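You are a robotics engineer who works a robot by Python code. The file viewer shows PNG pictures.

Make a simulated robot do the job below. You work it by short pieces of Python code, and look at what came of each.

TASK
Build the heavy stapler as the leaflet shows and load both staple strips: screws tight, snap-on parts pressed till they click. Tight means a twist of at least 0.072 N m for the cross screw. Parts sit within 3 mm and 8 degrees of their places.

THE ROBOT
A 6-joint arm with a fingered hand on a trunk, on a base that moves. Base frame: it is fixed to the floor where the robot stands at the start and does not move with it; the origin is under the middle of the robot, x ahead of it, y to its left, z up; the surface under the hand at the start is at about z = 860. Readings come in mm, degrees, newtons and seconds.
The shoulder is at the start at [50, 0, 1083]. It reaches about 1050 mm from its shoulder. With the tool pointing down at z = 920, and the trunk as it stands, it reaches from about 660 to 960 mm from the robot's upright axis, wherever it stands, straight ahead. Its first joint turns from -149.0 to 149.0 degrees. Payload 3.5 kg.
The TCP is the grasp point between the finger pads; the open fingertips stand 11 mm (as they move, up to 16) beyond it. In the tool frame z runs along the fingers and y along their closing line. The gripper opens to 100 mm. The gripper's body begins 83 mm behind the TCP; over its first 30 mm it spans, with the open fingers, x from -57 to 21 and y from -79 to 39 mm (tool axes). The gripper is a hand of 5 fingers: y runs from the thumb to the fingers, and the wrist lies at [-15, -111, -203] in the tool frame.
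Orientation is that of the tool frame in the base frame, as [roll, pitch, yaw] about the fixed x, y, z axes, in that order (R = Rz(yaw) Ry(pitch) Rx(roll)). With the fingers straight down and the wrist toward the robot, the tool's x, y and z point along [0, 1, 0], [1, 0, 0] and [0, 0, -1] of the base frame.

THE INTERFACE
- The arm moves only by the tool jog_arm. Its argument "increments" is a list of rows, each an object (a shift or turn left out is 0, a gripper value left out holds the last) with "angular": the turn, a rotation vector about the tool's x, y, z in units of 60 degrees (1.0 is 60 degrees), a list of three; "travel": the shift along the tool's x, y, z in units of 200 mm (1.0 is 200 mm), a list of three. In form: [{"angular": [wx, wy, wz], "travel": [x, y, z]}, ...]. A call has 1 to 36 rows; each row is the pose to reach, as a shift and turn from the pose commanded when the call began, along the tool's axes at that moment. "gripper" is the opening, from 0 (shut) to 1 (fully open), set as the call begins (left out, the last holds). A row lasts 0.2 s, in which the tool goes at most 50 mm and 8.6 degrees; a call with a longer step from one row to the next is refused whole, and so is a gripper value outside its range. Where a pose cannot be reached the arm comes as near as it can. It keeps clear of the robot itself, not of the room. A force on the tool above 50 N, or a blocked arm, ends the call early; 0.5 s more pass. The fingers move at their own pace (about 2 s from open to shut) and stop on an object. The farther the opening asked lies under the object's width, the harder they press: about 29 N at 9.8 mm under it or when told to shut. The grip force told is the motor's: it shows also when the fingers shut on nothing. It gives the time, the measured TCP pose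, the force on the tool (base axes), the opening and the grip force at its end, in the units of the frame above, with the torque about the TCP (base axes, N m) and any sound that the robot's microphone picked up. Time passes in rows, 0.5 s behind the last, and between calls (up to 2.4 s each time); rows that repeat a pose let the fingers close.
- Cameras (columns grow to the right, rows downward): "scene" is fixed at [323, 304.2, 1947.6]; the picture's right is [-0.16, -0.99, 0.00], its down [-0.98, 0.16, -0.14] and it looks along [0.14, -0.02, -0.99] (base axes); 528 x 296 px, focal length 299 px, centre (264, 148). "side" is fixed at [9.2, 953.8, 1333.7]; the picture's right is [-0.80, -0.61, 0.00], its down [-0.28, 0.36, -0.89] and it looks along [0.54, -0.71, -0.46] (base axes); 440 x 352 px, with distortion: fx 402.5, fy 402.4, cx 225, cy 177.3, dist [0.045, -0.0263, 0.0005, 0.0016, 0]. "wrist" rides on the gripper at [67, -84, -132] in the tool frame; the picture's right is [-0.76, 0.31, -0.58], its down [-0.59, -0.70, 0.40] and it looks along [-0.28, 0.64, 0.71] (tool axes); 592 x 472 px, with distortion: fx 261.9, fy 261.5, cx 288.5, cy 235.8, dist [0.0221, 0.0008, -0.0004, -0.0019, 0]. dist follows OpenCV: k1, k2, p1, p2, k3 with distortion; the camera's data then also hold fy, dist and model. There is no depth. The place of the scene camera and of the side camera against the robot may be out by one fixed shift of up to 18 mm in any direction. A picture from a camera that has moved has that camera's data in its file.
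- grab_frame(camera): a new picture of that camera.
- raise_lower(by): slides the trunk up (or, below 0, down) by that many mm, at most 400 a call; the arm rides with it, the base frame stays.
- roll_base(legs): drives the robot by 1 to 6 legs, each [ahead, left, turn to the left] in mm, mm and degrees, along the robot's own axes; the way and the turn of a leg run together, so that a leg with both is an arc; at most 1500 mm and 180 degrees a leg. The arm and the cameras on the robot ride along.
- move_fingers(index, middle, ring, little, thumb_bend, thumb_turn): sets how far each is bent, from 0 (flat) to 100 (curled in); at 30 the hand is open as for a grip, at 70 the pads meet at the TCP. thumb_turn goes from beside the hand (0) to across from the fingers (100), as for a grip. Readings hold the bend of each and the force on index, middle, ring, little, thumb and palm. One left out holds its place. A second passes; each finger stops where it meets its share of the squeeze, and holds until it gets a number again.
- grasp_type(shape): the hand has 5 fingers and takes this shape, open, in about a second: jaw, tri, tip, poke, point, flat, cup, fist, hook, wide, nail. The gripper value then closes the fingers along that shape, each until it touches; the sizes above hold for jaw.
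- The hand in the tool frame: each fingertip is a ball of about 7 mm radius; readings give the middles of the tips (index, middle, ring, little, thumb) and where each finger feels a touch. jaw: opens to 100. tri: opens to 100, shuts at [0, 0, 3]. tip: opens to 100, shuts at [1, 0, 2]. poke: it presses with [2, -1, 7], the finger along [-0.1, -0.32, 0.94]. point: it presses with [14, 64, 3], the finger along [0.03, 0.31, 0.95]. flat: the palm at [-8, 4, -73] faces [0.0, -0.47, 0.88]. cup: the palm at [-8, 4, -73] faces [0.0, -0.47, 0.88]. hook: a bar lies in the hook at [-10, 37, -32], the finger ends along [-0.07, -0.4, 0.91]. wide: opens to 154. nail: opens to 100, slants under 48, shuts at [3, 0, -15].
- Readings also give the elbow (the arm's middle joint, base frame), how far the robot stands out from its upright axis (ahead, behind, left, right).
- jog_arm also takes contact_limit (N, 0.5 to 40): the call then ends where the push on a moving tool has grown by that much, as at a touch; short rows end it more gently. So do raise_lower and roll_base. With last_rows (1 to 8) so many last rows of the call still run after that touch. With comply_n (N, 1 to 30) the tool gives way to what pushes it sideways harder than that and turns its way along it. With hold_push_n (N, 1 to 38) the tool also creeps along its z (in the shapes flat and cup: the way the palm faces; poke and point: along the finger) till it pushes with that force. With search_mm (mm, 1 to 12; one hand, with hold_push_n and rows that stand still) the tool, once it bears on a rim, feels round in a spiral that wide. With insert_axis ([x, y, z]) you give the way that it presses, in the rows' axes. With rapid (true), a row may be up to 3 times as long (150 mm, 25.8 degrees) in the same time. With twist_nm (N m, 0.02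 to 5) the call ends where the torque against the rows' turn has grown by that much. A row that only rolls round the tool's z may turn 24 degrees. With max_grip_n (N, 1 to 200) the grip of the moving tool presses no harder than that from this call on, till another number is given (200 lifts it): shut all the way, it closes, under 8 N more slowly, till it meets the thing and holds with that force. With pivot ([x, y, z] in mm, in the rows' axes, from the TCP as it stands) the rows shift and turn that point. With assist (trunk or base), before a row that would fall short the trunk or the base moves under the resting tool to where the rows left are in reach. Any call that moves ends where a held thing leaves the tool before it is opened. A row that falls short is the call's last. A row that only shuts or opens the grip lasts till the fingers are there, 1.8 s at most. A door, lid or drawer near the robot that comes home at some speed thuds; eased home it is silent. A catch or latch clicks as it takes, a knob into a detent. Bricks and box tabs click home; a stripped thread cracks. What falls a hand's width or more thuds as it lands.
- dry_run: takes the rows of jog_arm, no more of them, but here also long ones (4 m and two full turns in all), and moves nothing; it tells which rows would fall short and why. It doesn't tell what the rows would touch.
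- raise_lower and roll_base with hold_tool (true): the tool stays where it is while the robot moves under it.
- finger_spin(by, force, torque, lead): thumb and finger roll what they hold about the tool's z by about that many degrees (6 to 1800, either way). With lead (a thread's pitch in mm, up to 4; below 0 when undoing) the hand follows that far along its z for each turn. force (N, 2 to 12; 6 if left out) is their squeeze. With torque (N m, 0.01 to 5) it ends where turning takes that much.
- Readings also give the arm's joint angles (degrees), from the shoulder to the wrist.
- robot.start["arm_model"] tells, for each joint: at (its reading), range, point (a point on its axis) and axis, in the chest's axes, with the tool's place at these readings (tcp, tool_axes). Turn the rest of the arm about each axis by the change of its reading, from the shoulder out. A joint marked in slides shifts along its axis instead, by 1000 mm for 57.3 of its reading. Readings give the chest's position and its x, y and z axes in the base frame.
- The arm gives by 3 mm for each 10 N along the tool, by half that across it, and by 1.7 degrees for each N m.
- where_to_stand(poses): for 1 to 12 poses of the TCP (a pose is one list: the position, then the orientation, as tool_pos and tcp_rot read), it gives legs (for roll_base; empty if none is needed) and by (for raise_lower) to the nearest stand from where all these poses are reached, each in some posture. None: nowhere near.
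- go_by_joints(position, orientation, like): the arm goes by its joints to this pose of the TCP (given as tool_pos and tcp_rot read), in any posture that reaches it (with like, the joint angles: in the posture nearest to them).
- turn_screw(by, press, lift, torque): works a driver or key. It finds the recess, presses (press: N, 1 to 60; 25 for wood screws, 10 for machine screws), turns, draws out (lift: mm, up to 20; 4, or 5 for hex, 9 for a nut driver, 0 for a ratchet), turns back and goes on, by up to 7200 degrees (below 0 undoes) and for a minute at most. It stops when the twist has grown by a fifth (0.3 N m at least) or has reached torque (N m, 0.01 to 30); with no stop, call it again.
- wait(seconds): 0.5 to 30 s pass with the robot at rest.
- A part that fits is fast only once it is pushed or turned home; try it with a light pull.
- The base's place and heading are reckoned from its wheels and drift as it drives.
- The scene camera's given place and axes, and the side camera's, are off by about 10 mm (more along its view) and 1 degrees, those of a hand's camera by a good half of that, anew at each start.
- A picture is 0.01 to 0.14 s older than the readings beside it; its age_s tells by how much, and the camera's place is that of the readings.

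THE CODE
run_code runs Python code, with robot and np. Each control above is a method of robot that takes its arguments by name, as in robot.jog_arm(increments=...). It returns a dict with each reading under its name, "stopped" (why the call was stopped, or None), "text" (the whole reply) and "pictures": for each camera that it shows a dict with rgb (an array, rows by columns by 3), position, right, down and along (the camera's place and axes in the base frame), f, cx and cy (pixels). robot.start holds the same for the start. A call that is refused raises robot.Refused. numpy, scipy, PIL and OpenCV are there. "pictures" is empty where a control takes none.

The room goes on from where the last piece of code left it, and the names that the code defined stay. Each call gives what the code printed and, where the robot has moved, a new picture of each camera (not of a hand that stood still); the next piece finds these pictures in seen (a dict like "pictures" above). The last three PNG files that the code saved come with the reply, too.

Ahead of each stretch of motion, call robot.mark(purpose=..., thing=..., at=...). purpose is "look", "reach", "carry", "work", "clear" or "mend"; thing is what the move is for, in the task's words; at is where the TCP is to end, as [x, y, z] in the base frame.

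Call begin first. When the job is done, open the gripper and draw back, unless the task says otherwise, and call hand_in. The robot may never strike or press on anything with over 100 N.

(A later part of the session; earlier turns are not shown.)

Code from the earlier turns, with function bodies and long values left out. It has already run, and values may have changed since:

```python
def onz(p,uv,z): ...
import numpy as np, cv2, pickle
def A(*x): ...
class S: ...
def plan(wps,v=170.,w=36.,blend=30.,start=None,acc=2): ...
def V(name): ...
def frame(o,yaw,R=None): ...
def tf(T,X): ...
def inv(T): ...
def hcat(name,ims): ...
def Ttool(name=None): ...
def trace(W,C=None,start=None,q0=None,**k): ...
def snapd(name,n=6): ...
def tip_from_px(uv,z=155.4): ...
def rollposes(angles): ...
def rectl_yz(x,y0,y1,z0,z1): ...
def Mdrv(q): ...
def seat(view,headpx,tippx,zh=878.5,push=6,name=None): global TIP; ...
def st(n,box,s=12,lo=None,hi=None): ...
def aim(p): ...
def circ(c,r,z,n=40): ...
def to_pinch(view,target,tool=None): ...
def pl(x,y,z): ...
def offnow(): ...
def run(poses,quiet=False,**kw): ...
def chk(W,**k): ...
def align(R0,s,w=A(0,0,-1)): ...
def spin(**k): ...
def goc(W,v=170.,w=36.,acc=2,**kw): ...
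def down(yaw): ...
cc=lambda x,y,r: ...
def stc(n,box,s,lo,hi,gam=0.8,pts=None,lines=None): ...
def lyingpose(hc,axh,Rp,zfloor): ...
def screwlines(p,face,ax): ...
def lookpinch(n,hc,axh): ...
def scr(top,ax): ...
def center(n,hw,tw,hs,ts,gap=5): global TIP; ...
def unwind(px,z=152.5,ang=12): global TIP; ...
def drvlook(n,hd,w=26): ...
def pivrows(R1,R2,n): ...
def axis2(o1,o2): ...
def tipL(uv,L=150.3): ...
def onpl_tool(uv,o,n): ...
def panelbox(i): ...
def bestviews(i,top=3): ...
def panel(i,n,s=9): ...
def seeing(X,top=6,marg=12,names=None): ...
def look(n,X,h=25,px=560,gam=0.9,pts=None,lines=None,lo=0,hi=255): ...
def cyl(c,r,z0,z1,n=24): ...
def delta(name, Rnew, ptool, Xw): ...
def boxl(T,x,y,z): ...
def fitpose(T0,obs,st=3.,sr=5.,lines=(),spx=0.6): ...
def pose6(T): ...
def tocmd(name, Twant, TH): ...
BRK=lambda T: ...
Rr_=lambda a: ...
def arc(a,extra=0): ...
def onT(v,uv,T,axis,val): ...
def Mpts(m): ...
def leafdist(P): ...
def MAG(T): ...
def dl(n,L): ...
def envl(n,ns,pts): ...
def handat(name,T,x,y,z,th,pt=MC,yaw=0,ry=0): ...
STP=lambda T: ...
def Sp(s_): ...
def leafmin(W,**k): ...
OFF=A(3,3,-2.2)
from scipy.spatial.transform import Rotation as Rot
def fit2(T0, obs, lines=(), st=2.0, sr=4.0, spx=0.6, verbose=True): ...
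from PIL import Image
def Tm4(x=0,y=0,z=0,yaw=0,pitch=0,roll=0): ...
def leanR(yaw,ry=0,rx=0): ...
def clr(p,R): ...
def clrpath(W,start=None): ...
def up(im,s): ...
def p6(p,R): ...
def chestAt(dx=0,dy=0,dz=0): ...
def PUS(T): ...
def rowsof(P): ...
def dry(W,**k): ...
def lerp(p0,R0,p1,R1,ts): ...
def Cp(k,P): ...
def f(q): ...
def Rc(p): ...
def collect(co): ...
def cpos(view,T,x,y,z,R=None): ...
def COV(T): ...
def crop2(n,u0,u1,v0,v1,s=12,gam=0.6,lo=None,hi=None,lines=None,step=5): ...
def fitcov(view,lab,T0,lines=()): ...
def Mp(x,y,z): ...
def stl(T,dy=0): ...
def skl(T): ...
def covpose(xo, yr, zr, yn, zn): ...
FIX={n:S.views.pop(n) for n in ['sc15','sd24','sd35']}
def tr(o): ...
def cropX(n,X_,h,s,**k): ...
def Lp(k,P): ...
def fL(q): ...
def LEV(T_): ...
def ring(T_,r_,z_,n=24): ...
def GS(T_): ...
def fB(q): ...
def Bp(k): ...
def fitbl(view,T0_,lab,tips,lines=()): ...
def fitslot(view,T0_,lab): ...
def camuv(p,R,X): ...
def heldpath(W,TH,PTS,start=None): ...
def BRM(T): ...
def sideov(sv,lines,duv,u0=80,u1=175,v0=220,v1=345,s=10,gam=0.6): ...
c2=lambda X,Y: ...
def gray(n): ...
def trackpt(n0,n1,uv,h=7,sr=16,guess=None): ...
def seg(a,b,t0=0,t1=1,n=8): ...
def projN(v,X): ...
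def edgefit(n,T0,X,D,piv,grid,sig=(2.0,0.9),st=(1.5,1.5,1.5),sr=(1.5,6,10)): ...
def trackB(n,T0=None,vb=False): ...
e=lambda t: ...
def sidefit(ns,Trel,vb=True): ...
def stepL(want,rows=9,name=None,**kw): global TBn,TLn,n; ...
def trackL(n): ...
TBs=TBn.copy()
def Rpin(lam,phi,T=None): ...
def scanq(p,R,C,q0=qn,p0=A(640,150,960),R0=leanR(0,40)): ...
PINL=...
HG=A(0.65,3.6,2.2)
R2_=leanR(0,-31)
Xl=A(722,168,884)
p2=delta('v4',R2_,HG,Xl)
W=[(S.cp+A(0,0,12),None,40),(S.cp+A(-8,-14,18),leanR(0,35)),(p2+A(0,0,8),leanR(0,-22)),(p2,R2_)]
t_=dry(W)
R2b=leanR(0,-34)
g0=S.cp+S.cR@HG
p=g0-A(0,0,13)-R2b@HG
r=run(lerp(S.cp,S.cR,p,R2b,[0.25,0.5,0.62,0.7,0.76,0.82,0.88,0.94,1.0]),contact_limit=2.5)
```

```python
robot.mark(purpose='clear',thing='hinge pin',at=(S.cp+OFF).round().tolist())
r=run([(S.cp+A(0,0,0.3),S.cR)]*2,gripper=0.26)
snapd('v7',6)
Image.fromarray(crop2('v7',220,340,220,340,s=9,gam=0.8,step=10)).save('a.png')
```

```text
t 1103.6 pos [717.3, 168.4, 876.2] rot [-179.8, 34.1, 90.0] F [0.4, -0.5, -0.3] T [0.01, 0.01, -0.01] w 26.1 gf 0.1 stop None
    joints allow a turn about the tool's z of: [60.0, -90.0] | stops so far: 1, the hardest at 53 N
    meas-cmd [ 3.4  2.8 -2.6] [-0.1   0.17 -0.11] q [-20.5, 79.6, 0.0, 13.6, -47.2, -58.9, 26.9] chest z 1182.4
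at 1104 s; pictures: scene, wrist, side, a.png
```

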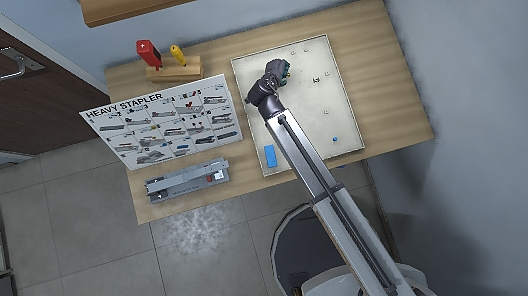

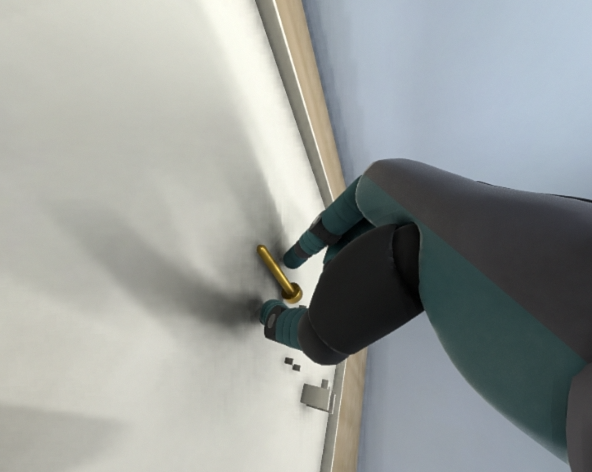

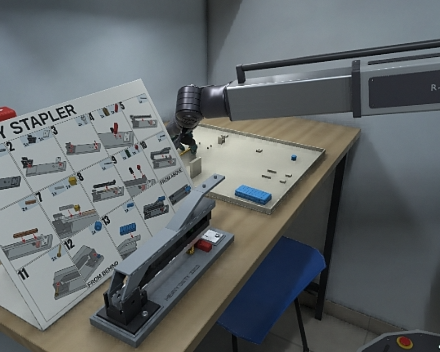

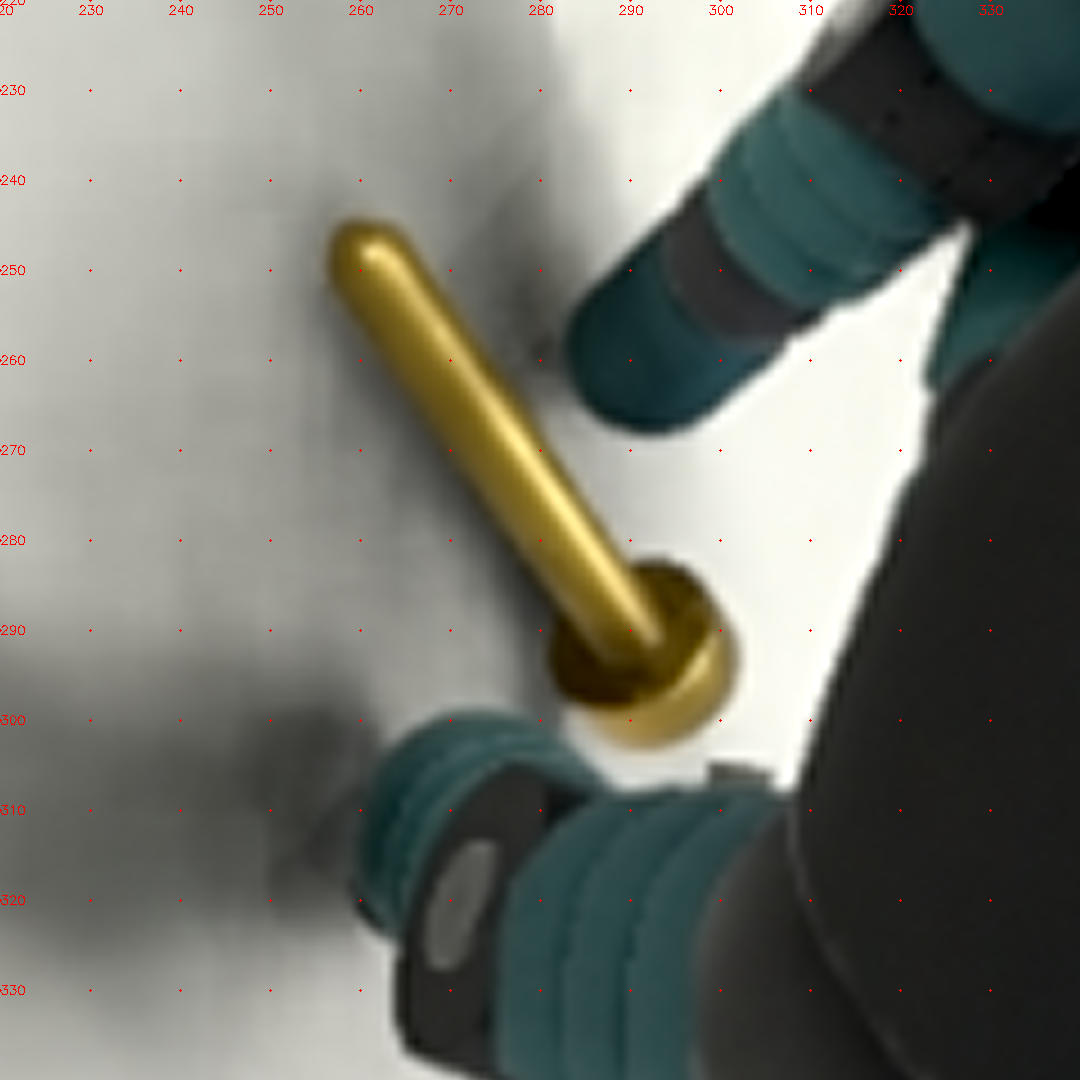

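```python
def pinT(hu,tp):
    a=(tp-hu)/np.linalg.norm(tp-hu); x=np.cross(a,A(0,0,1)); x/=np.linalg.norm(x); return frame(hu-5*a,0,np.c_[x,np.cross(a,x),a])
hu=onz(V('v7'),(290,290.3),872.4); tp_=onz(V('v7'),(260.3,248),868.4); print(hu,tp_,np.linalg.norm(tp_-hu))
TPl=pinT(hu,tp_); a_=TPl[:3,2]; psi=np.degrees(np.arctan2(-a_[0],a_[1])); print(psi)
Image.fromarray(crop2('v7',240,320,230,320,s=11,gam=0.8,step=10,lines=PINL(TPl,L=52.7))).save('a.png')
Xh=tf(TPl,A(0,0,2.5)); R3=leanR(psi,25)
p3=delta('v7',R3,A(0.3,-0.5,2.8),A(Xh[0],Xh[1],877.5))
b0=S.cp+S.cR@A(0,0,3)
W=[(b0+A(0,-3,4)-leanR(0,-24)@A(0,0,3),leanR(0,-24)),(p3,R3)]
t_=dry(W); print(t_[:40],p3-S.cp)
```

```text
[722.74 153.2  872.4 ] [721.05 197.17 868.4 ] 44.185076865293375
2.199490875933812
every row is in reach
fingertips at the  [  5.09 -19.24   3.55]
at 1104 s; pictures: scene, wrist, side, a.png
```

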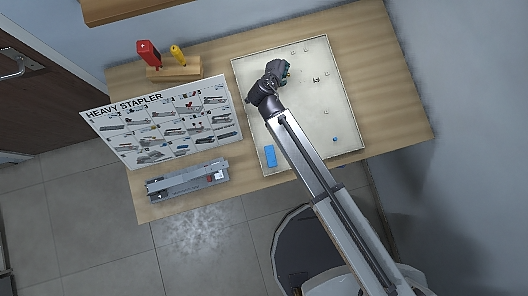

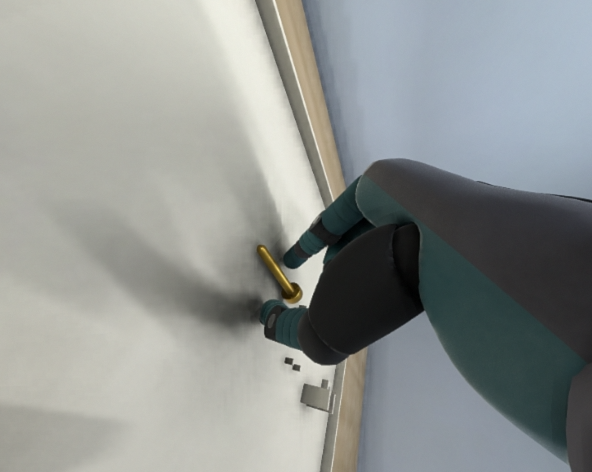

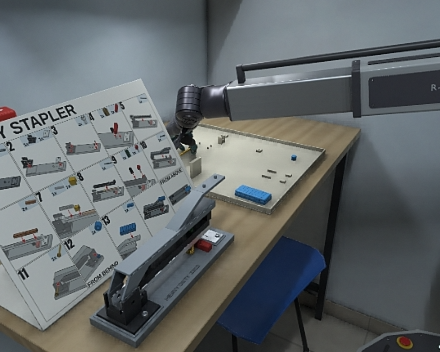

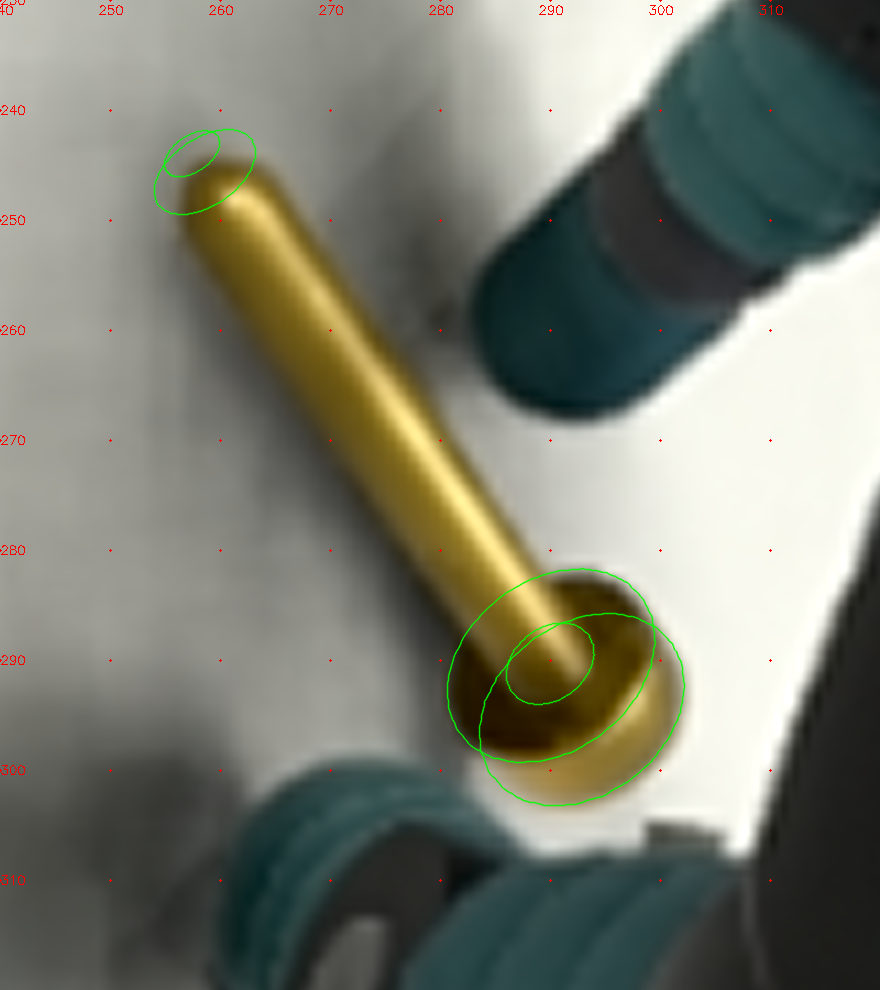

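```python
p3=delta('v7',R3,A(0.3,-0.5,2.8),A(Xh[0]+1,Xh[1]-1,878))
W=[(b0+A(1,-2,5)-leanR(0,-26)@A(0,0,3),leanR(0,-26)),(p3,R3)]
robot.mark(purpose='reach',thing='hinge pin',at=(p3+OFF).round().tolist())
r=goc(W,v=60,w=36)
snapd('v8',8); print(np.array(r['fingertips'])[[0,4]].round(1).tolist())
Image.fromarray(crop2('v8',195,325,230,340,s=10,gam=0.8,step=10,lines=PINL(TPl,L=52.7))).save('a.png')
```

```text
t 1106.7 pos [722.4, 148.7, 881.3] rot [-179.9, -25.2, 91.8] F [-0.1, 0.5, 1.0] T [-0.01, 0.03, 0.06] w 25.9 gf 0.1 stop None
    joints allow a turn about the tool's z of: [110.0, -90.0] | stops so far: 1, the hardest at 53 N
    meas-cmd [ 2.41  3.34 -1.55] [ 0.2   0.1  -0.36] q [-2.0, 79.4, 0.0, 11.5, 29.3, -43.4, -6.1] chest z 1182.4
[[-0.3, 20.1, 3.6], [0.2, -21.1, 1.8]]
at 1107 s; pictures: scene, wrist, side, a.png
```

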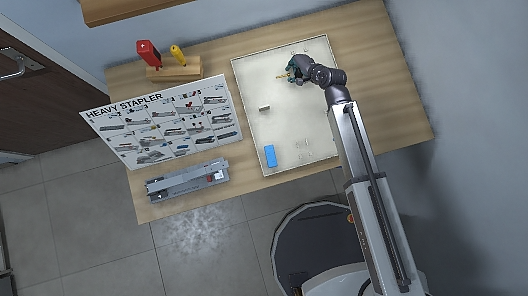

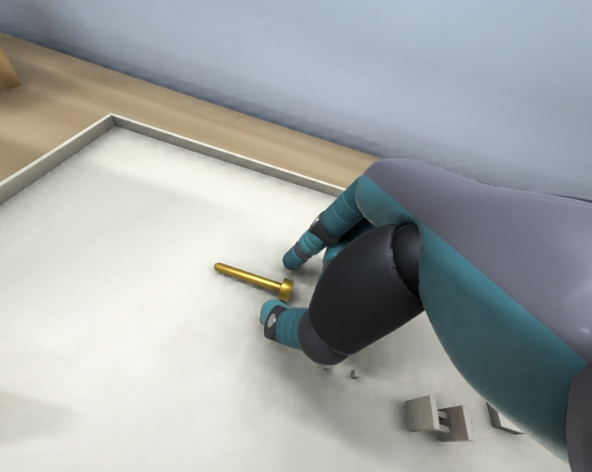

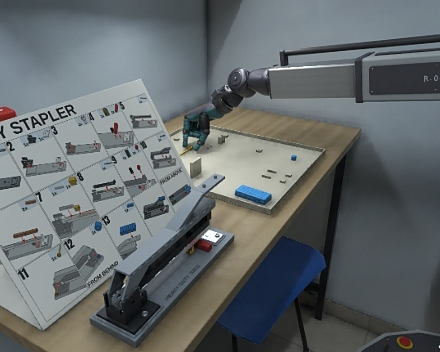

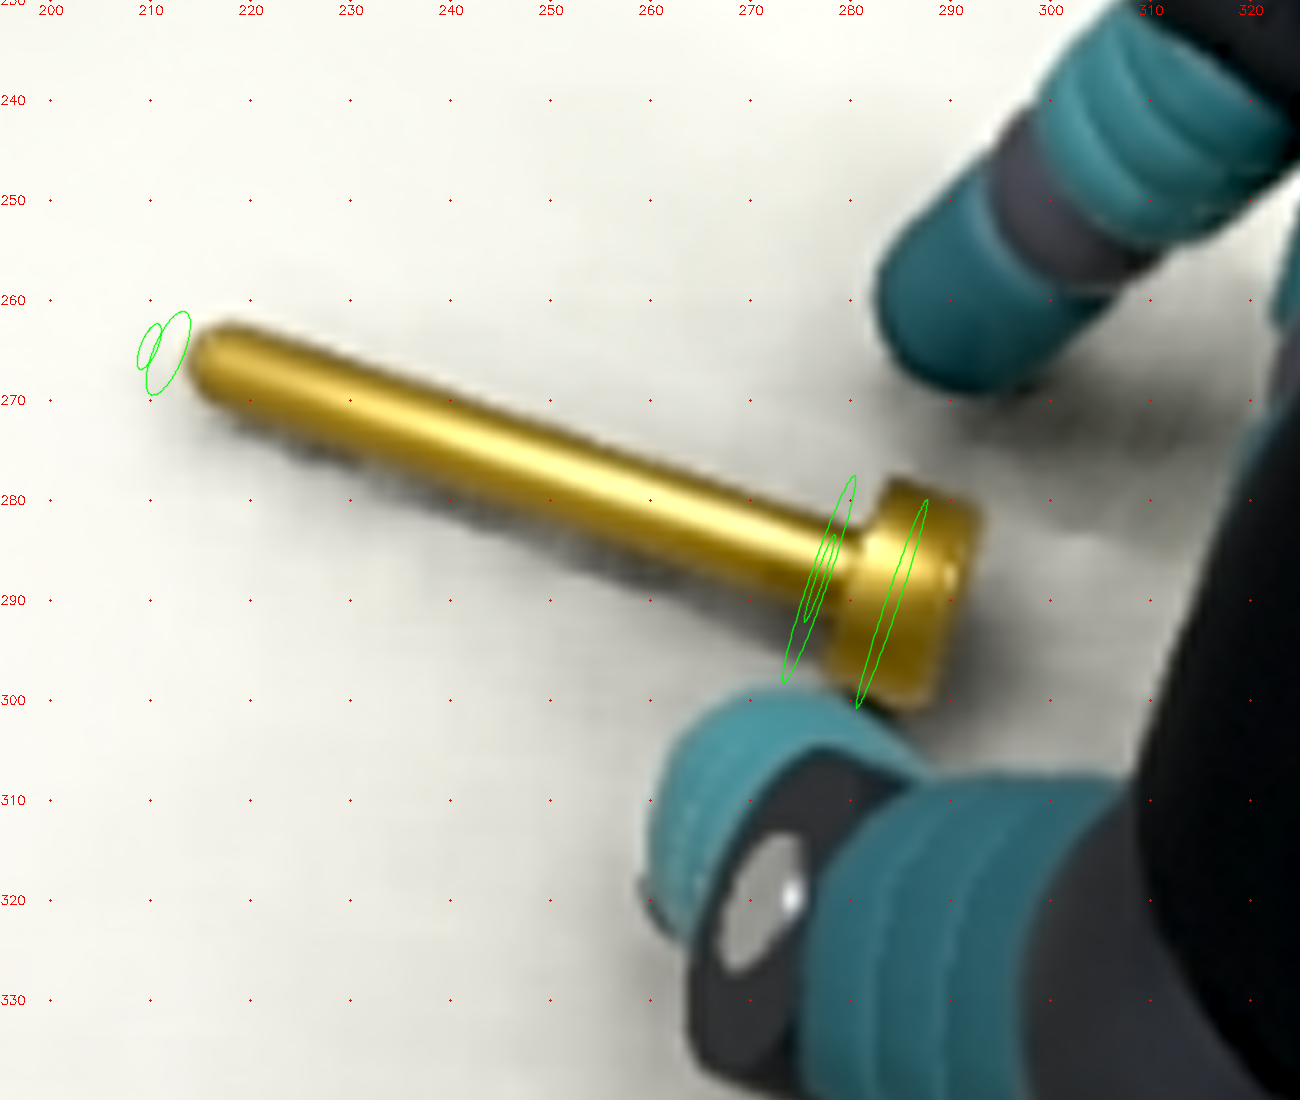

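```python
def PINL(T,rh=7,hh=6.2,rs=2.95,L=53.4,rt=1.6,lc=1.6): return [ring(T,rh,0),ring(T,rh,hh),ring(T,rs,hh),ring(T,rs,L-lc),ring(T,rt,L)]
def pinT(hc,tp):
    a=(tp-hc)/np.linalg.norm(tp-hc); x=np.cross(a,A(0,0,1)); x/=np.linalg.norm(x); return frame(hc-3.1*a,0,np.c_[x,np.cross(a,x),a])
print(tr([('v7',(291.3,292.6)),('v8',(285,289.4))]))
hc=onz(V('v8'),(285,289.4),872.0); tp_=onz(V('v8'),(214.3,265.8),867.9); print(hc,tp_,np.linalg.norm(tp_-hc))
TPl=pinT(hc,tp_); a_=TPl[:3,2]; psi=np.degrees(np.arctan2(-a_[0],a_[1])); print(psi)
R3=leanR(psi+0.3,25)
p3=delta('v8',R3,A(0.2,0,2.8),A(hc[0],hc[1],876)); print(p3-S.cp)
robot.mark(purpose='reach',thing='hinge pin',at=(p3+OFF).round().tolist())
r=run([(0.5*(S.cp+p3),R3),(p3,R3)]+[(p3-A(0,0,k),R3) for k in (0.8,1.6,2.4,3.2,4.0)],contact_limit=2.5,gripper=0.22)
snapd('v9',8); tips=np.array(r['fingertips'])[[0,4]]; print(tips.round(1).tolist(),tf(Ttool('v9'),tips))
Image.fromarray(crop2('v9',195,325,230,340,s=10,gam=0.8,step=10,lines=PINL(TPl))).save('a.png')
```

```text
(array([724.5 , 147.95, 871.21]), [array([ 0.1, -0.2]), array([-0. ,  0.3])])
[724.25 148.   872.  ] [721.52 197.79 867.9 ] 50.03491515279434
3.134823513196231
[ 0.57 -2.28 -2.96]
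t 1108.5 pos [723.6, 145.8, 878.7] rot [179.9, -25.0, 93.2] F [0.2, 0.5, -0.3] T [-0.04, 0.03, -0.01] w 22.4 gf 0.0 stop stopped in row 6: the force on the tool changed by as much as was asked; the commanded pose now lies on the row's line, as far along as the tool got
    touch: [-, -, -, -, [-5.6, -20.4, 10.9]] | joints allow a turn about the tool's z of: [110.0, -80.0] | stops so far: 1, the hardest at 53 N | stopped in row 6: the force on the tool changed by as much as was asked; the commanded pose now lies on the row's line, as far along as the tool got
    meas-cmd [ 3.   3.  -2.2] [ 0.01 -0.09 -0.28] q [-1.6, 79.2, 0.0, 11.7, 30.6, -44.1, -8.4] chest z 1182.4
[[0.1, 17.8, 4.5], [0.3, -18.3, 3.2]] [[742.1  148.93 874.59]
 [706.08 146.55 875.83]]
at 1108 s; pictures: scene, wrist, side, a.png
```

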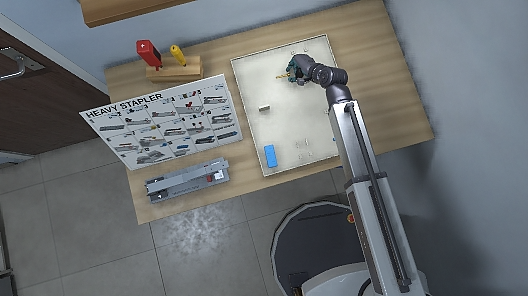

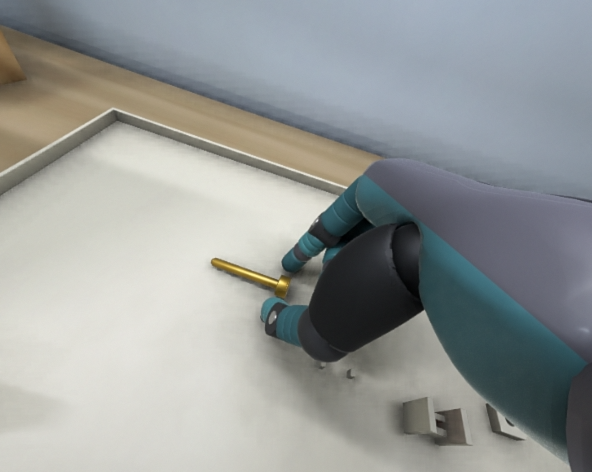

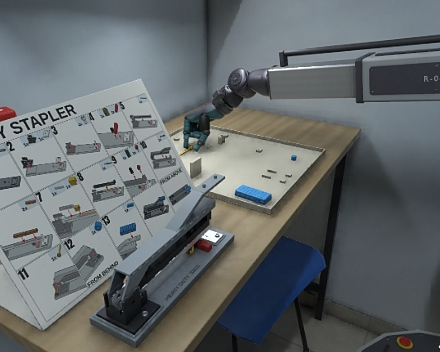

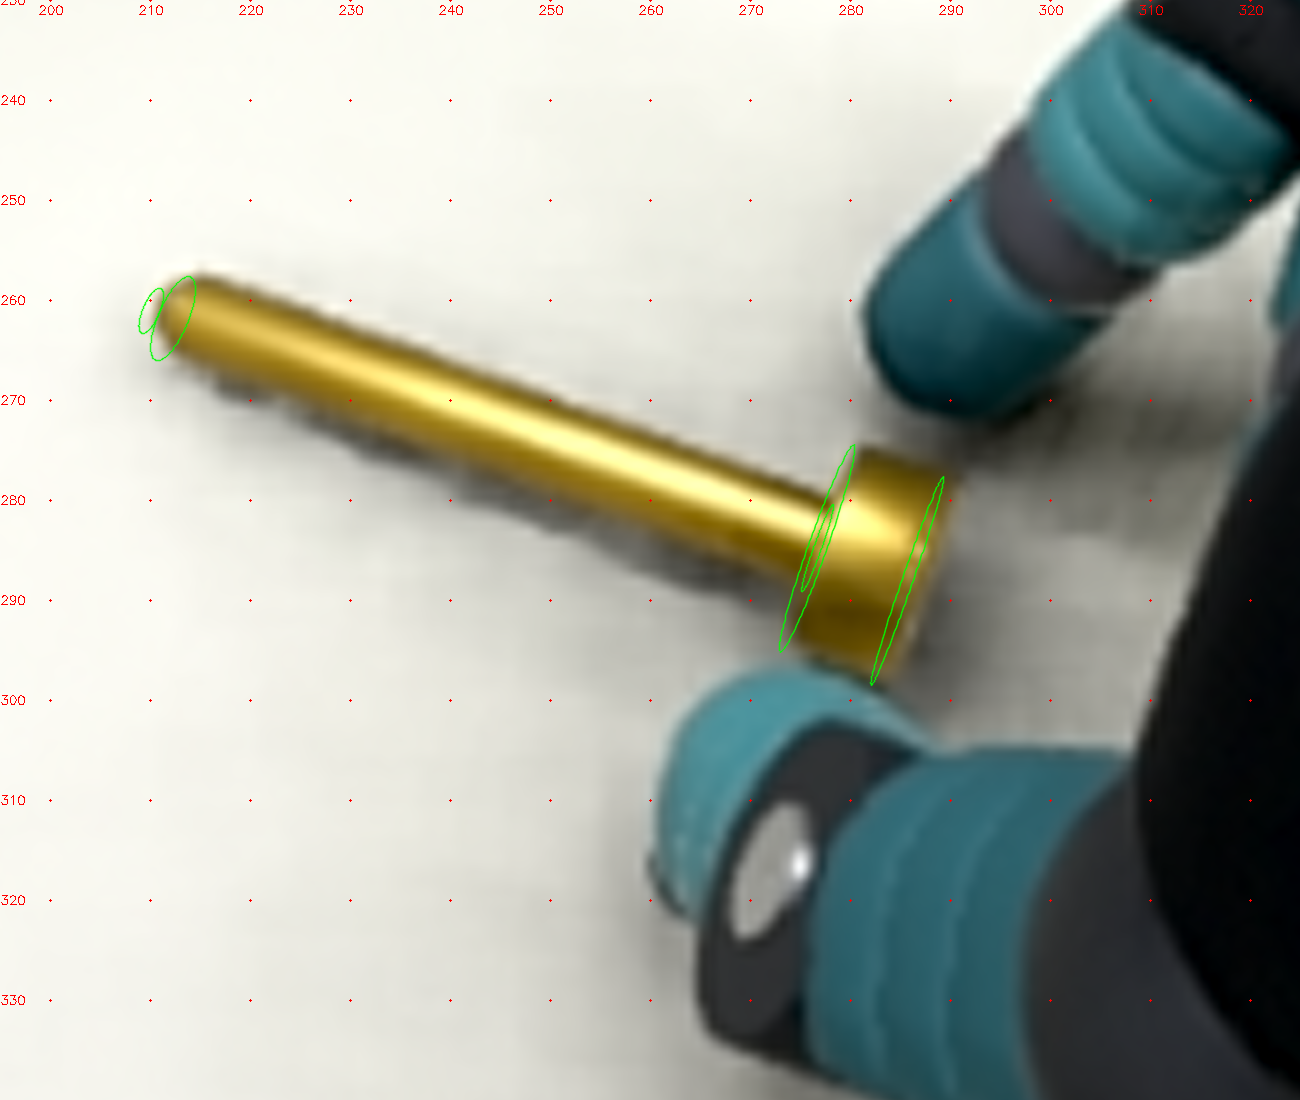

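```python
robot.mark(purpose='reach',thing='hinge pin',at=[724,146,879])
r=run([(S.cp,S.cR)]*3,gripper=0.0,max_grip_n=9)
print(np.array(r['fingertips'])[[0,4]].round(1).tolist(),r['finger forces'],r['touch'])
snapd('v10',6)
a=crop2('v10',195,325,230,340,s=6,gam=0.8,step=10,lines=PINL(TPl))
if min(r['finger forces'][0],r['finger forces'][4])>4:
    robot.mark(purpose='carry',thing='hinge pin',at=[724,146,891])
    r=goc([(S.cp+A(0,0,12),None)],v=25)
    print(np.array(r['fingertips'])[[0,4]].round(1).tolist(),r['finger forces'],r['touch'])
    snapd('v11',6); b=crop2('v11',195,325,230,340,s=6,gam=0.8,step=10,lines=PINL(Ttool('v11')@inv(Ttool('v10'))@TPl)); hcat('a.png',[a,b])
else: Image.fromarray(a).save('a.png')
```

```text
t 1110.0 pos [723.6, 145.9, 878.7] rot [179.9, -25.0, 93.2] F [0.4, -0.2, 1.9] T [-0.04, -0.02, 0.01] w 13.5 gf 4.0 stop None
    mean force: [-0.38, 0.05, 1.42] | touch: [[0.4, 10.1, 4.3], -, -, -, [-0.1, -3.1, 4.2]] | joints allow a turn about the tool's z of: [110.0, -80.0] | stops so far: 1, the hardest at 53 N
    meas-cmd [ 3.   3.1 -2.2] [ 0.01 -0.09 -0.28] q [-1.6, 79.2, 0.0, 11.7, 30.6, -44.1, -8.4] chest z 1182.4
[[1.5, 14.3, 2.7], [0.3, -8.9, 1.5]] [6.5, 0.0, 0.0, 0.0, 6.4, 0.0] [[0.4, 10.1, 4.3], None, None, None, [-0.1, -3.1, 4.2]]
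t 1111.3 pos [722.8, 146.1, 890.4] rot [179.9, -25.0, 93.2] F [0.0, -0.1, -0.1] T [0.02, -0.01, 0.03] w 9.4 gf 3.7 stop None
    touch: [[-0.8, 9.4, 5.1], -, -, -, [-0.9, -4.1, 5.1]] | joints allow a turn about the tool's z of: [110.0, -80.0] | stops so far: 1, the hardest at 53 N
    meas-cmd [ 2.2  3.3 -2.5] [ 0.01 -0.09 -0.28] q [-1.6, 80.1, 0.0, 11.5, 30.1, -44.9, -7.7] chest z 1182.4
[[1.5, 14.3, 2.7], [-0.1, -9.6, 2.6]] [3.1, 0.1, 0.0, 0.0, 3.1, 0.0] [[-0.8, 9.4, 5.1], None, None, None, [-0.9, -4.1, 5.1]]
at 1111 s; pictures: scene, wrist, side, a.png
```

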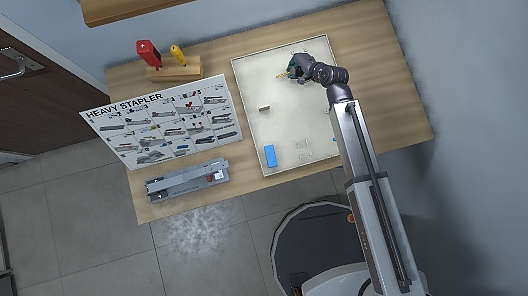

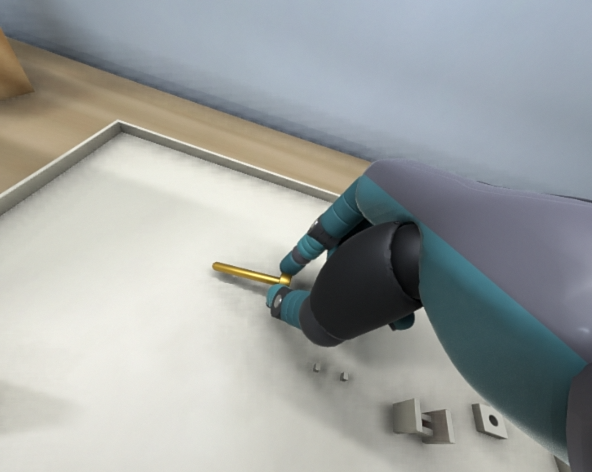

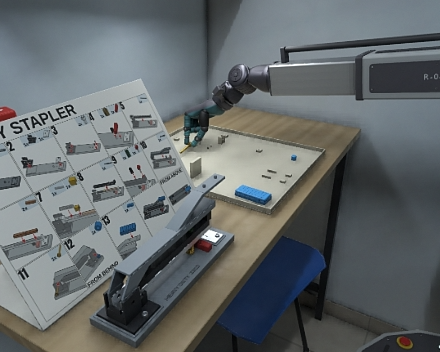

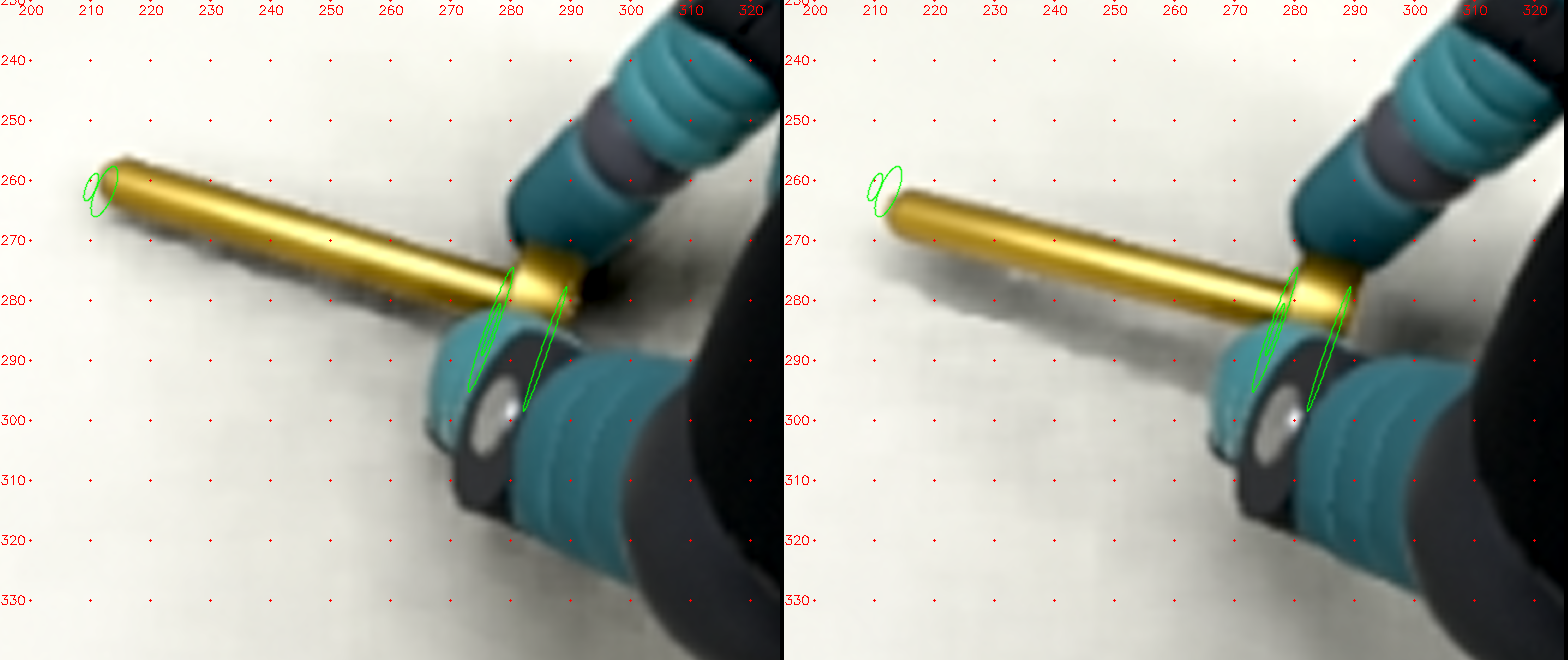

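```python
r=run([(S.cp,S.cR)]*3,gripper=0.0,max_grip_n=10)
print(r['text'][:1500])
snapd('v12',6); b=crop2('v12',195,325,230,340,s=9,gam=0.8,step=10,lines=PINL(Ttool('v12')@inv(Ttool('v10'))@TPl)); Image.fromarray(b).save('a.png')
```

```text
t 1112.0 pos [722.9, 146.1, 890.4] rot [179.9, -25.0, 93.2] F [-1.7, -0.6, 0.1] T [0.0, -0.01, 0.02] w 7.8 gf 4.7 stop None
    mean force: [-0.05, 0.05, -0.18] | touch: [[0.6, 8.8, 4.5], -, -, -, [-0.4, -4.0, 4.7]] | joints allow a turn about the tool's z of: [110.0, -80.0] | stops so far: 1, the hardest at 53 N
    meas-cmd [ 2.3  3.3 -2.5] [ 0.01 -0.09 -0.28] q [-1.6, 80.1, 0.0, 11.5, 30.1, -44.9, -7.7] chest z 1182.4
time_s: 1112.0
tool_pos: [722.9, 146.1, 890.4]
tcp_rot: [179.9, -25.0, 93.2]
ft_force: [-1.7, -0.6, 0.1]
mean force: [-0.05, 0.05, -0.18]
wrist_torque: [0.0, -0.01, 0.02]
grip_width: 7.8
gripper_force: 4.7
shape: tip
bend: [64.0, 99.0, 100.0, 100.0, 69.0, 100.0]
finger forces: [4.0, 0.0, 0.0, 0.0, 4.0, 0.1]
fingertips: [[1.5, 14.3, 2.7], [-8.0, -14.4, -43.8], [-22.6, -18.0, -51.1], [-31.9, -17.0, -58.8], [1.4, -8.9, 3.3]]
touch: [[0.6, 8.8, 4.5], -, -, -, [-0.4, -4.0, 4.7]]
joint angles: [-1.6, 80.1, 0.0, 11.5, 30.1, -44.9, -7.7]
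elbow: [519.8, 37.6, 1084.3]
joints allow a turn about the tool's z of: [110.0, -80.0]
trunk travel left (down, up): [-678.0, 32.0]
robot x, y, heading: [-103.9, 16.6, 0.2]
stands out: [870.0, 322.0, 310.0, 310.0]
chest position: [-102.4, 19.5, 1182.4]
chest axes: [[1.0, 0.0029, 0.0003], [-0.0029, 1.0, -0.0008], [-0.0003, 0.0007, 1.0]]
stops so far: 1, the hardest at 53 N
at 1112 s; pictures: scene, wrist, side, a.png
```

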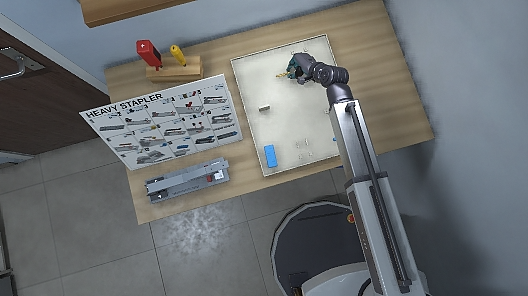

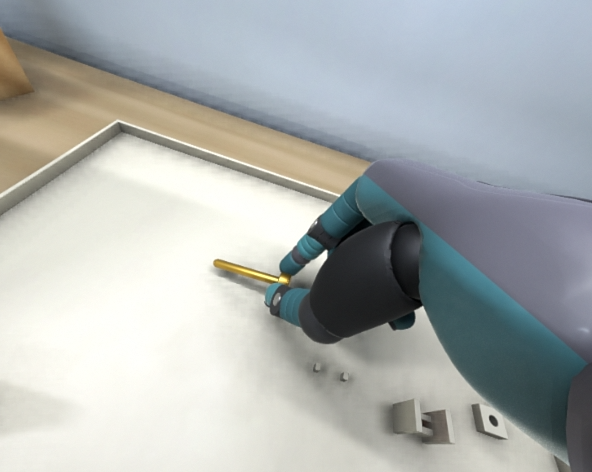

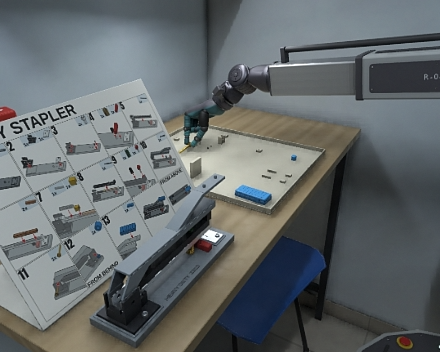

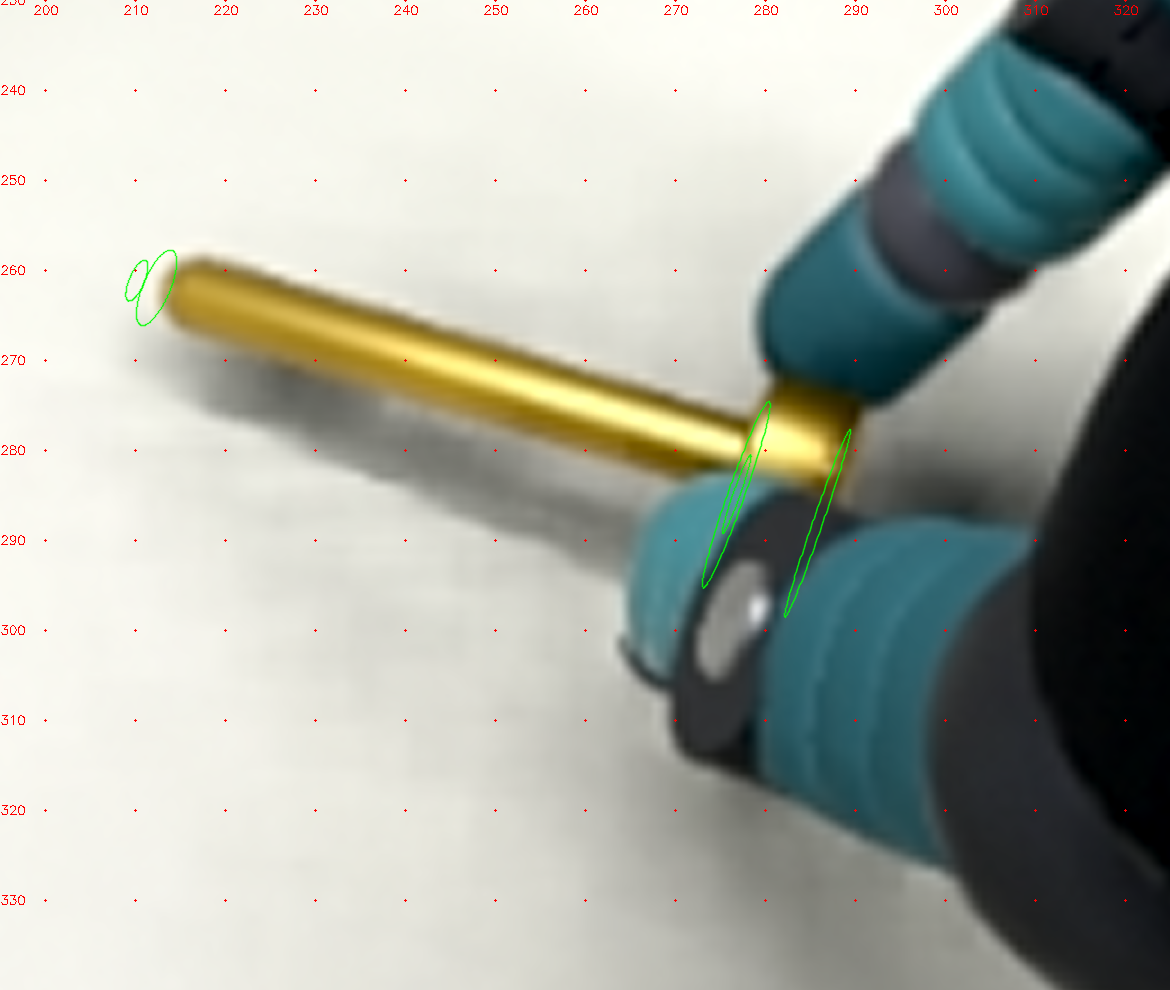

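```python
def pinfit(n,hc_uv,tip_uv,hc_tool=None,Lc=50.0):
    v=V(n); T=Ttool(n); Ti=inv(T); c=tf(Ti,v['position'])
    d=Ti[:3,:3]@(onz(v,tip_uv,800)-v['position']); d/=np.linalg.norm(d)
    h=Ti[:3,:3]@(onz(v,hc_uv,800)-v['position']); h/=np.linalg.norm(h)
    hc=c+h*((np.array(hc_tool)-c)@h); print('head',hc.round(1),'ray',d.round(2))
    for lam in (27,30,33,36):
        # tip on the ray with this pitch
        ts=np.linspace(150,220,1401); P=c+ts[:,None]*d-hc; i=np.argmin(abs(np.degrees(np.arctan2(P[:,2],P[:,0]))-lam))
        print(lam,'len',np.linalg.norm(P[i]).round(2),'yaw',np.degrees(np.arcsin(P[i,1]/np.linalg.norm(P[i]))).round(1),(P[i]+hc).round(1))
    return hc
print(tf(inv(Ttool('v9')),hc),tf(inv(Ttool('v9')),tp_))
pinfit('v9',(281.8,286),(211.2,261),tf(inv(Ttool('v9')),A(hc[0],hc[1],873)))
pinfit('v12',(283.8,281.3),(213.2,262),(0.1,2.4,4.6))
R4=Rpin(30,10); g4=tf(TBs,A(-0.6,-78,11)); cs=FIX['u16s']['position']
for R in (R4,leanR(-60,28),leanR(-40,28)):
    d=R.T@(cs-g4); d/=np.linalg.norm(d); print(d.round(2),[(A(43,0,29)+d*t).round().tolist() for t in (60,120,180,240)],[(A(0,2,4)+d*t).round().tolist() for t in (60,120,180,240)])
```

```text
[-0.93 -0.08  6.87] [42.53 -0.03 31.66]
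head [-0.7 -0.2  5.9] ray [-0.11  0.46  0.88]
27 len 48.76 yaw -1.6 [42.7 -1.5 28.1]
30 len 49.73 yaw 0.1 [42.3 -0.1 30.8]
33 len 50.93 yaw 1.8 [42.   1.4 33.7]
36 len 52.4 yaw 3.5 [41.6  3.  36.7]
head [-0.1  2.6  4.4] ray [-0.12  0.47  0.88]
27 len 47.08 yaw -6.4 [41.6 -2.6 25.6]
30 len 47.88 yaw -4.6 [41.2 -1.2 28.2]
33 len 48.88 yaw -2.8 [40.9  0.2 31. ]
36 len 50.14 yaw -1.0 [40.4  1.7 33.9]
[-0.06 -0.66 -0.75] [[39.0, -40.0, -16.0], [36.0, -79.0, -61.0], [32.0, -119.0, -106.0], [28.0, -158.0, -151.0]] [[-4.0, -38.0, -41.0], [-7.0, -77.0, -86.0], [-11.0, -117.0, -131.0], [-15.0, -156.0, -176.0]]
[ 0.17 -0.66 -0.73] [[53.0, -40.0, -15.0], [63.0, -79.0, -59.0], [74.0, -119.0, -103.0], [84.0, -159.0, -147.0]] [[10.0, -38.0, -40.0], [20.0, -77.0, -84.0], [31.0, -117.0, -128.0], [41.0, -157.0, -172.0]]
[ 0.38 -0.69 -0.62] [[66.0, -41.0, -8.0], [89.0, -82.0, -45.0], [111.0, -124.0, -83.0], [134.0, -165.0, -120.0]] [[23.0, -39.0, -33.0], [46.0, -80.0, -70.0], [68.0, -122.0, -108.0], [91.0, -163.0, -145.0]]
at 1112 s; pictures: none, as the robot has not moved
```

```python
HH=A(-0.1,2.5,4.8)
def THpin(lam,yaw,hc=HH):
    a=A(np.cos(np.radians(lam))*np.cos(np.radians(yaw)),np.sin(np.radians(yaw)),np.sin(np.radians(lam))*np.cos(np.radians(yaw)))
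    x=A(0,1,0)-a*a[1]; x/=np.linalg.norm(x); return frame(hc-3.1*a,0,np.c_[x,np.cross(a,x),a])
THP=THpin(34,-2)
def wantPin(TB,ytip,dx=0,dz=0,phi=10,pitch=0,yaw=0):
    R=Rot.from_euler('z',yaw,degrees=True).as_matrix()@Rot.from_euler('x',pitch,degrees=True).as_matrix()@Rot.from_euler('y',phi,degrees=True).as_matrix()@np.c_[A(1,0,0),A(0,0,-1),A(0,1,0)]
    return TB@frame(A(-0.65+dx,ytip,10.8+dz)-R[:,2]*53.4,0,R)
Tw=wantPin(TBs,-33.7)@inv(THP); p4,R4=Tw[:3,3]-A(4,3.5,-2),Tw[:3,:3]
print(p4,R4.round(2))
W=[(S.cp+A(0,0,30),None,90),(A(600,220,1000),leanR(-5,20)),(A(425,410,1045),leanR(-25,15)),(A(315,560,1020),leanR(-55,24)),(p4+A(-6,-12,45),R4),(p4,R4,70)]
t_=dry(W); print(t_[:200],clrpath(W)); Q=trace(W)
PP=np.array([tf(THP,A(0,0,z)) for z in (0,25,53)]+[(0,20,12),(0,-20,12),(-34,-16,-41),(-58,40,-53),(67,-84,-110)])
print([(tf(inv(TBs),tf(frame(p+OFF,0,R),PP))[[2,4,5]].round().astype(int).tolist()) for p,R in plan(W)[11:]])
```

```text
[288.21 672.08 914.24] [[ 0.84  0.1   0.54]
 [-0.02 -0.98  0.2 ]
 [ 0.55 -0.18 -0.82]]
every row is in reach
fingertips at the last pose, as now bent (base frame): [[296.0, 663.0, 910.0], [260.0, 682.0, 949.0], [244.0, 683.0, 947.0], [232.0, 681.0, 948.0], [294.0, 685.0, 914.0]] {'dmin': np.int64(505), 'dmax': np.int64(755), 'wrist': np.int64(276), 'cam': np.int64(172), 'hand': np.int64(80), 'icam': 6, 'n': 30}
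n 30 min [ -73.9   80.9    0.     1.3  -42.9 -102.7   -7.8] max [ -1.3  95.7   0.   15.8  30.  -45.8 171.2] end [ -73.8   83.2    0.    15.8  -36.7 -100.5  171.2] bad [(28, 6), (29, 6)]
[[[322, 97, 109], [355, 59, 116], [400, 43, 157]], [[296, 80, 114], [327, 41, 122], [371, 23, 163]], [[270, 63, 119], [299, 22, 128], [342, 3, 170]], [[244, 46, 123], [271, 4, 132], [313, -17, 174]], [[218, 32, 123], [242, -12, 132], [282, -37, 173]], [[191, 20, 120], [211, -26, 128], [250, -55, 168]], [[165, 8, 117], [181, -40, 123], [217, -74, 162]], [[139, -5, 114], [150, -54, 119], [184, -92, 156]], [[113, -18, 111], [120, -68, 114], [151, -110, 150]], [[90, -27, 105], [92, -78, 107], [119, -123, 142]], [[71, -32, 96], [67, -82, 97], [91, -131, 129]], [[54, -34, 85], [45, -84, 85], [64, -136, 115]], [[37, -37, 74], [22, -85, 73], [37, -140, 100]], [[21, -40, 62], [2, -87, 61], [11, -143, 86]], [[11, -41, 50], [-12, -86, 48], [-5, -144, 73]], [[6, -40, 37], [-17, -85, 35], [-11, -143, 59]], [[3, -37, 24], [-20, -82, 22], [-14, -140, 46]], [[1, -36, 14], [-22, -81, 12], [-16, -139, 37]], [[0, -35, 11], [-23, -80, 9], [-17, -138, 33]]]
at 1112 s; pictures: scene, wrist, side
```

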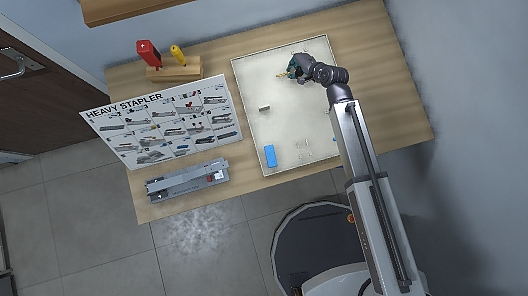

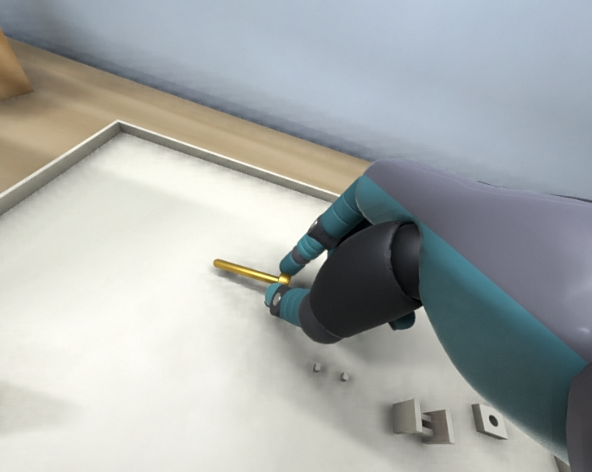

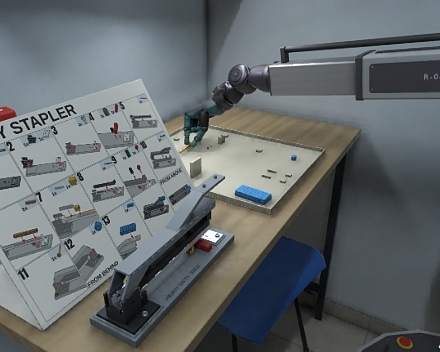

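```python
Tw=wantPin(TBs,-29.5,phi=2)@inv(THP); p4,R4=Tw[:3,3]-A(4,3.5,-2),Tw[:3,:3]
W=[(S.cp+A(0,0,30),None,90),(A(600,220,1000),leanR(-5,20)),(A(430,410,1042),leanR(-25,15)),(A(325,565,1015),leanR(-55,24)),(p4+A(-3,-10,45),R4),(p4,R4,60)]
t_=dry(W); print(t_[:50],clrpath(W)); Q=trace(W)
print([(tf(inv(TBs),tf(frame(p+OFF,0,R),PP))[[2]].round().astype(int).tolist()) for p,R in plan(W)[17:]])
if t_.startswith('every') and Q[:,6].max()<170:
    robot.mark(purpose='carry',thing='hinge pin',at=(p4+OFF).round().tolist())
    r=goc(W,v=160,w=36,max_grip_n=8)
    print(np.array(r['fingertips'])[[0,4]].round(1).tolist(),r['finger forces'],r['touch'])
    snapd('w1',10)
    Image.fromarray(crop2('w1',150,320,190,330,s=8,gam=0.6,step=10,lines=PINL(Ttool('w1')@THP)+BRM(TBs))).save('a.png')
```

```text
every row is in reach
fingertips at the last pose, {'dmin': np.int64(508), 'dmax': np.int64(781), 'wrist': np.int64(275), 'cam': np.int64(172), 'hand': np.int64(78), 'icam': 6, 'n': 30}
n 30 min [ -74.2   80.9    0.     1.5  -43.7 -108.    -7.8] max [ -1.3  95.3   0.   17.2  30.  -45.8 167.7] end [ -74.2   82.4    0.    17.2  -40.6 -106.2  167.7] bad []
[[[159, 13, 113]], [[132, 2, 109]], [[106, -10, 105]], [[83, -18, 99]], [[64, -23, 90]], [[46, -26, 79]], [[28, -30, 68]], [[14, -33, 57]], [[7, -34, 45]], [[5, -33, 34]], [[2, -32, 22]], [[0, -31, 14]], [[0, -31, 11]]]
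t 1113.9 pos [649.8, 193.5, 967.2] rot [179.8, -22.2, 87.9] F [0.4, 0.8, -0.2] T [-0.01, 0.02, -0.01] w 0.6 gf 0.0 stop stopped in row 8: the held thing left the tool; the commanded pose is now the measured one
    joints allow a turn about the tool's z of: [130.0, -150.0] | stops so far: 1, the hardest at 53 N | stopped in row 8: the held thing left the tool; the commanded pose is now the measured one
    meas-cmd [ 3.   3.  -2.2] [0. 0. 0.] q [-8.4, 86.7, 0.0, 6.6, 14.8, -46.2, 12.0] chest z 1182.4
Traceback (most recent call last):
  File "code514", line 8, in <module>
    print(np.array(r['fingertips'])[[0,4]].round(1).tolist(),r['finger forces'],r['touch'])
                                                                                ~^^^^^^^^^
KeyError: 'touch'
at 1114 s; pictures: scene, wrist, side
```

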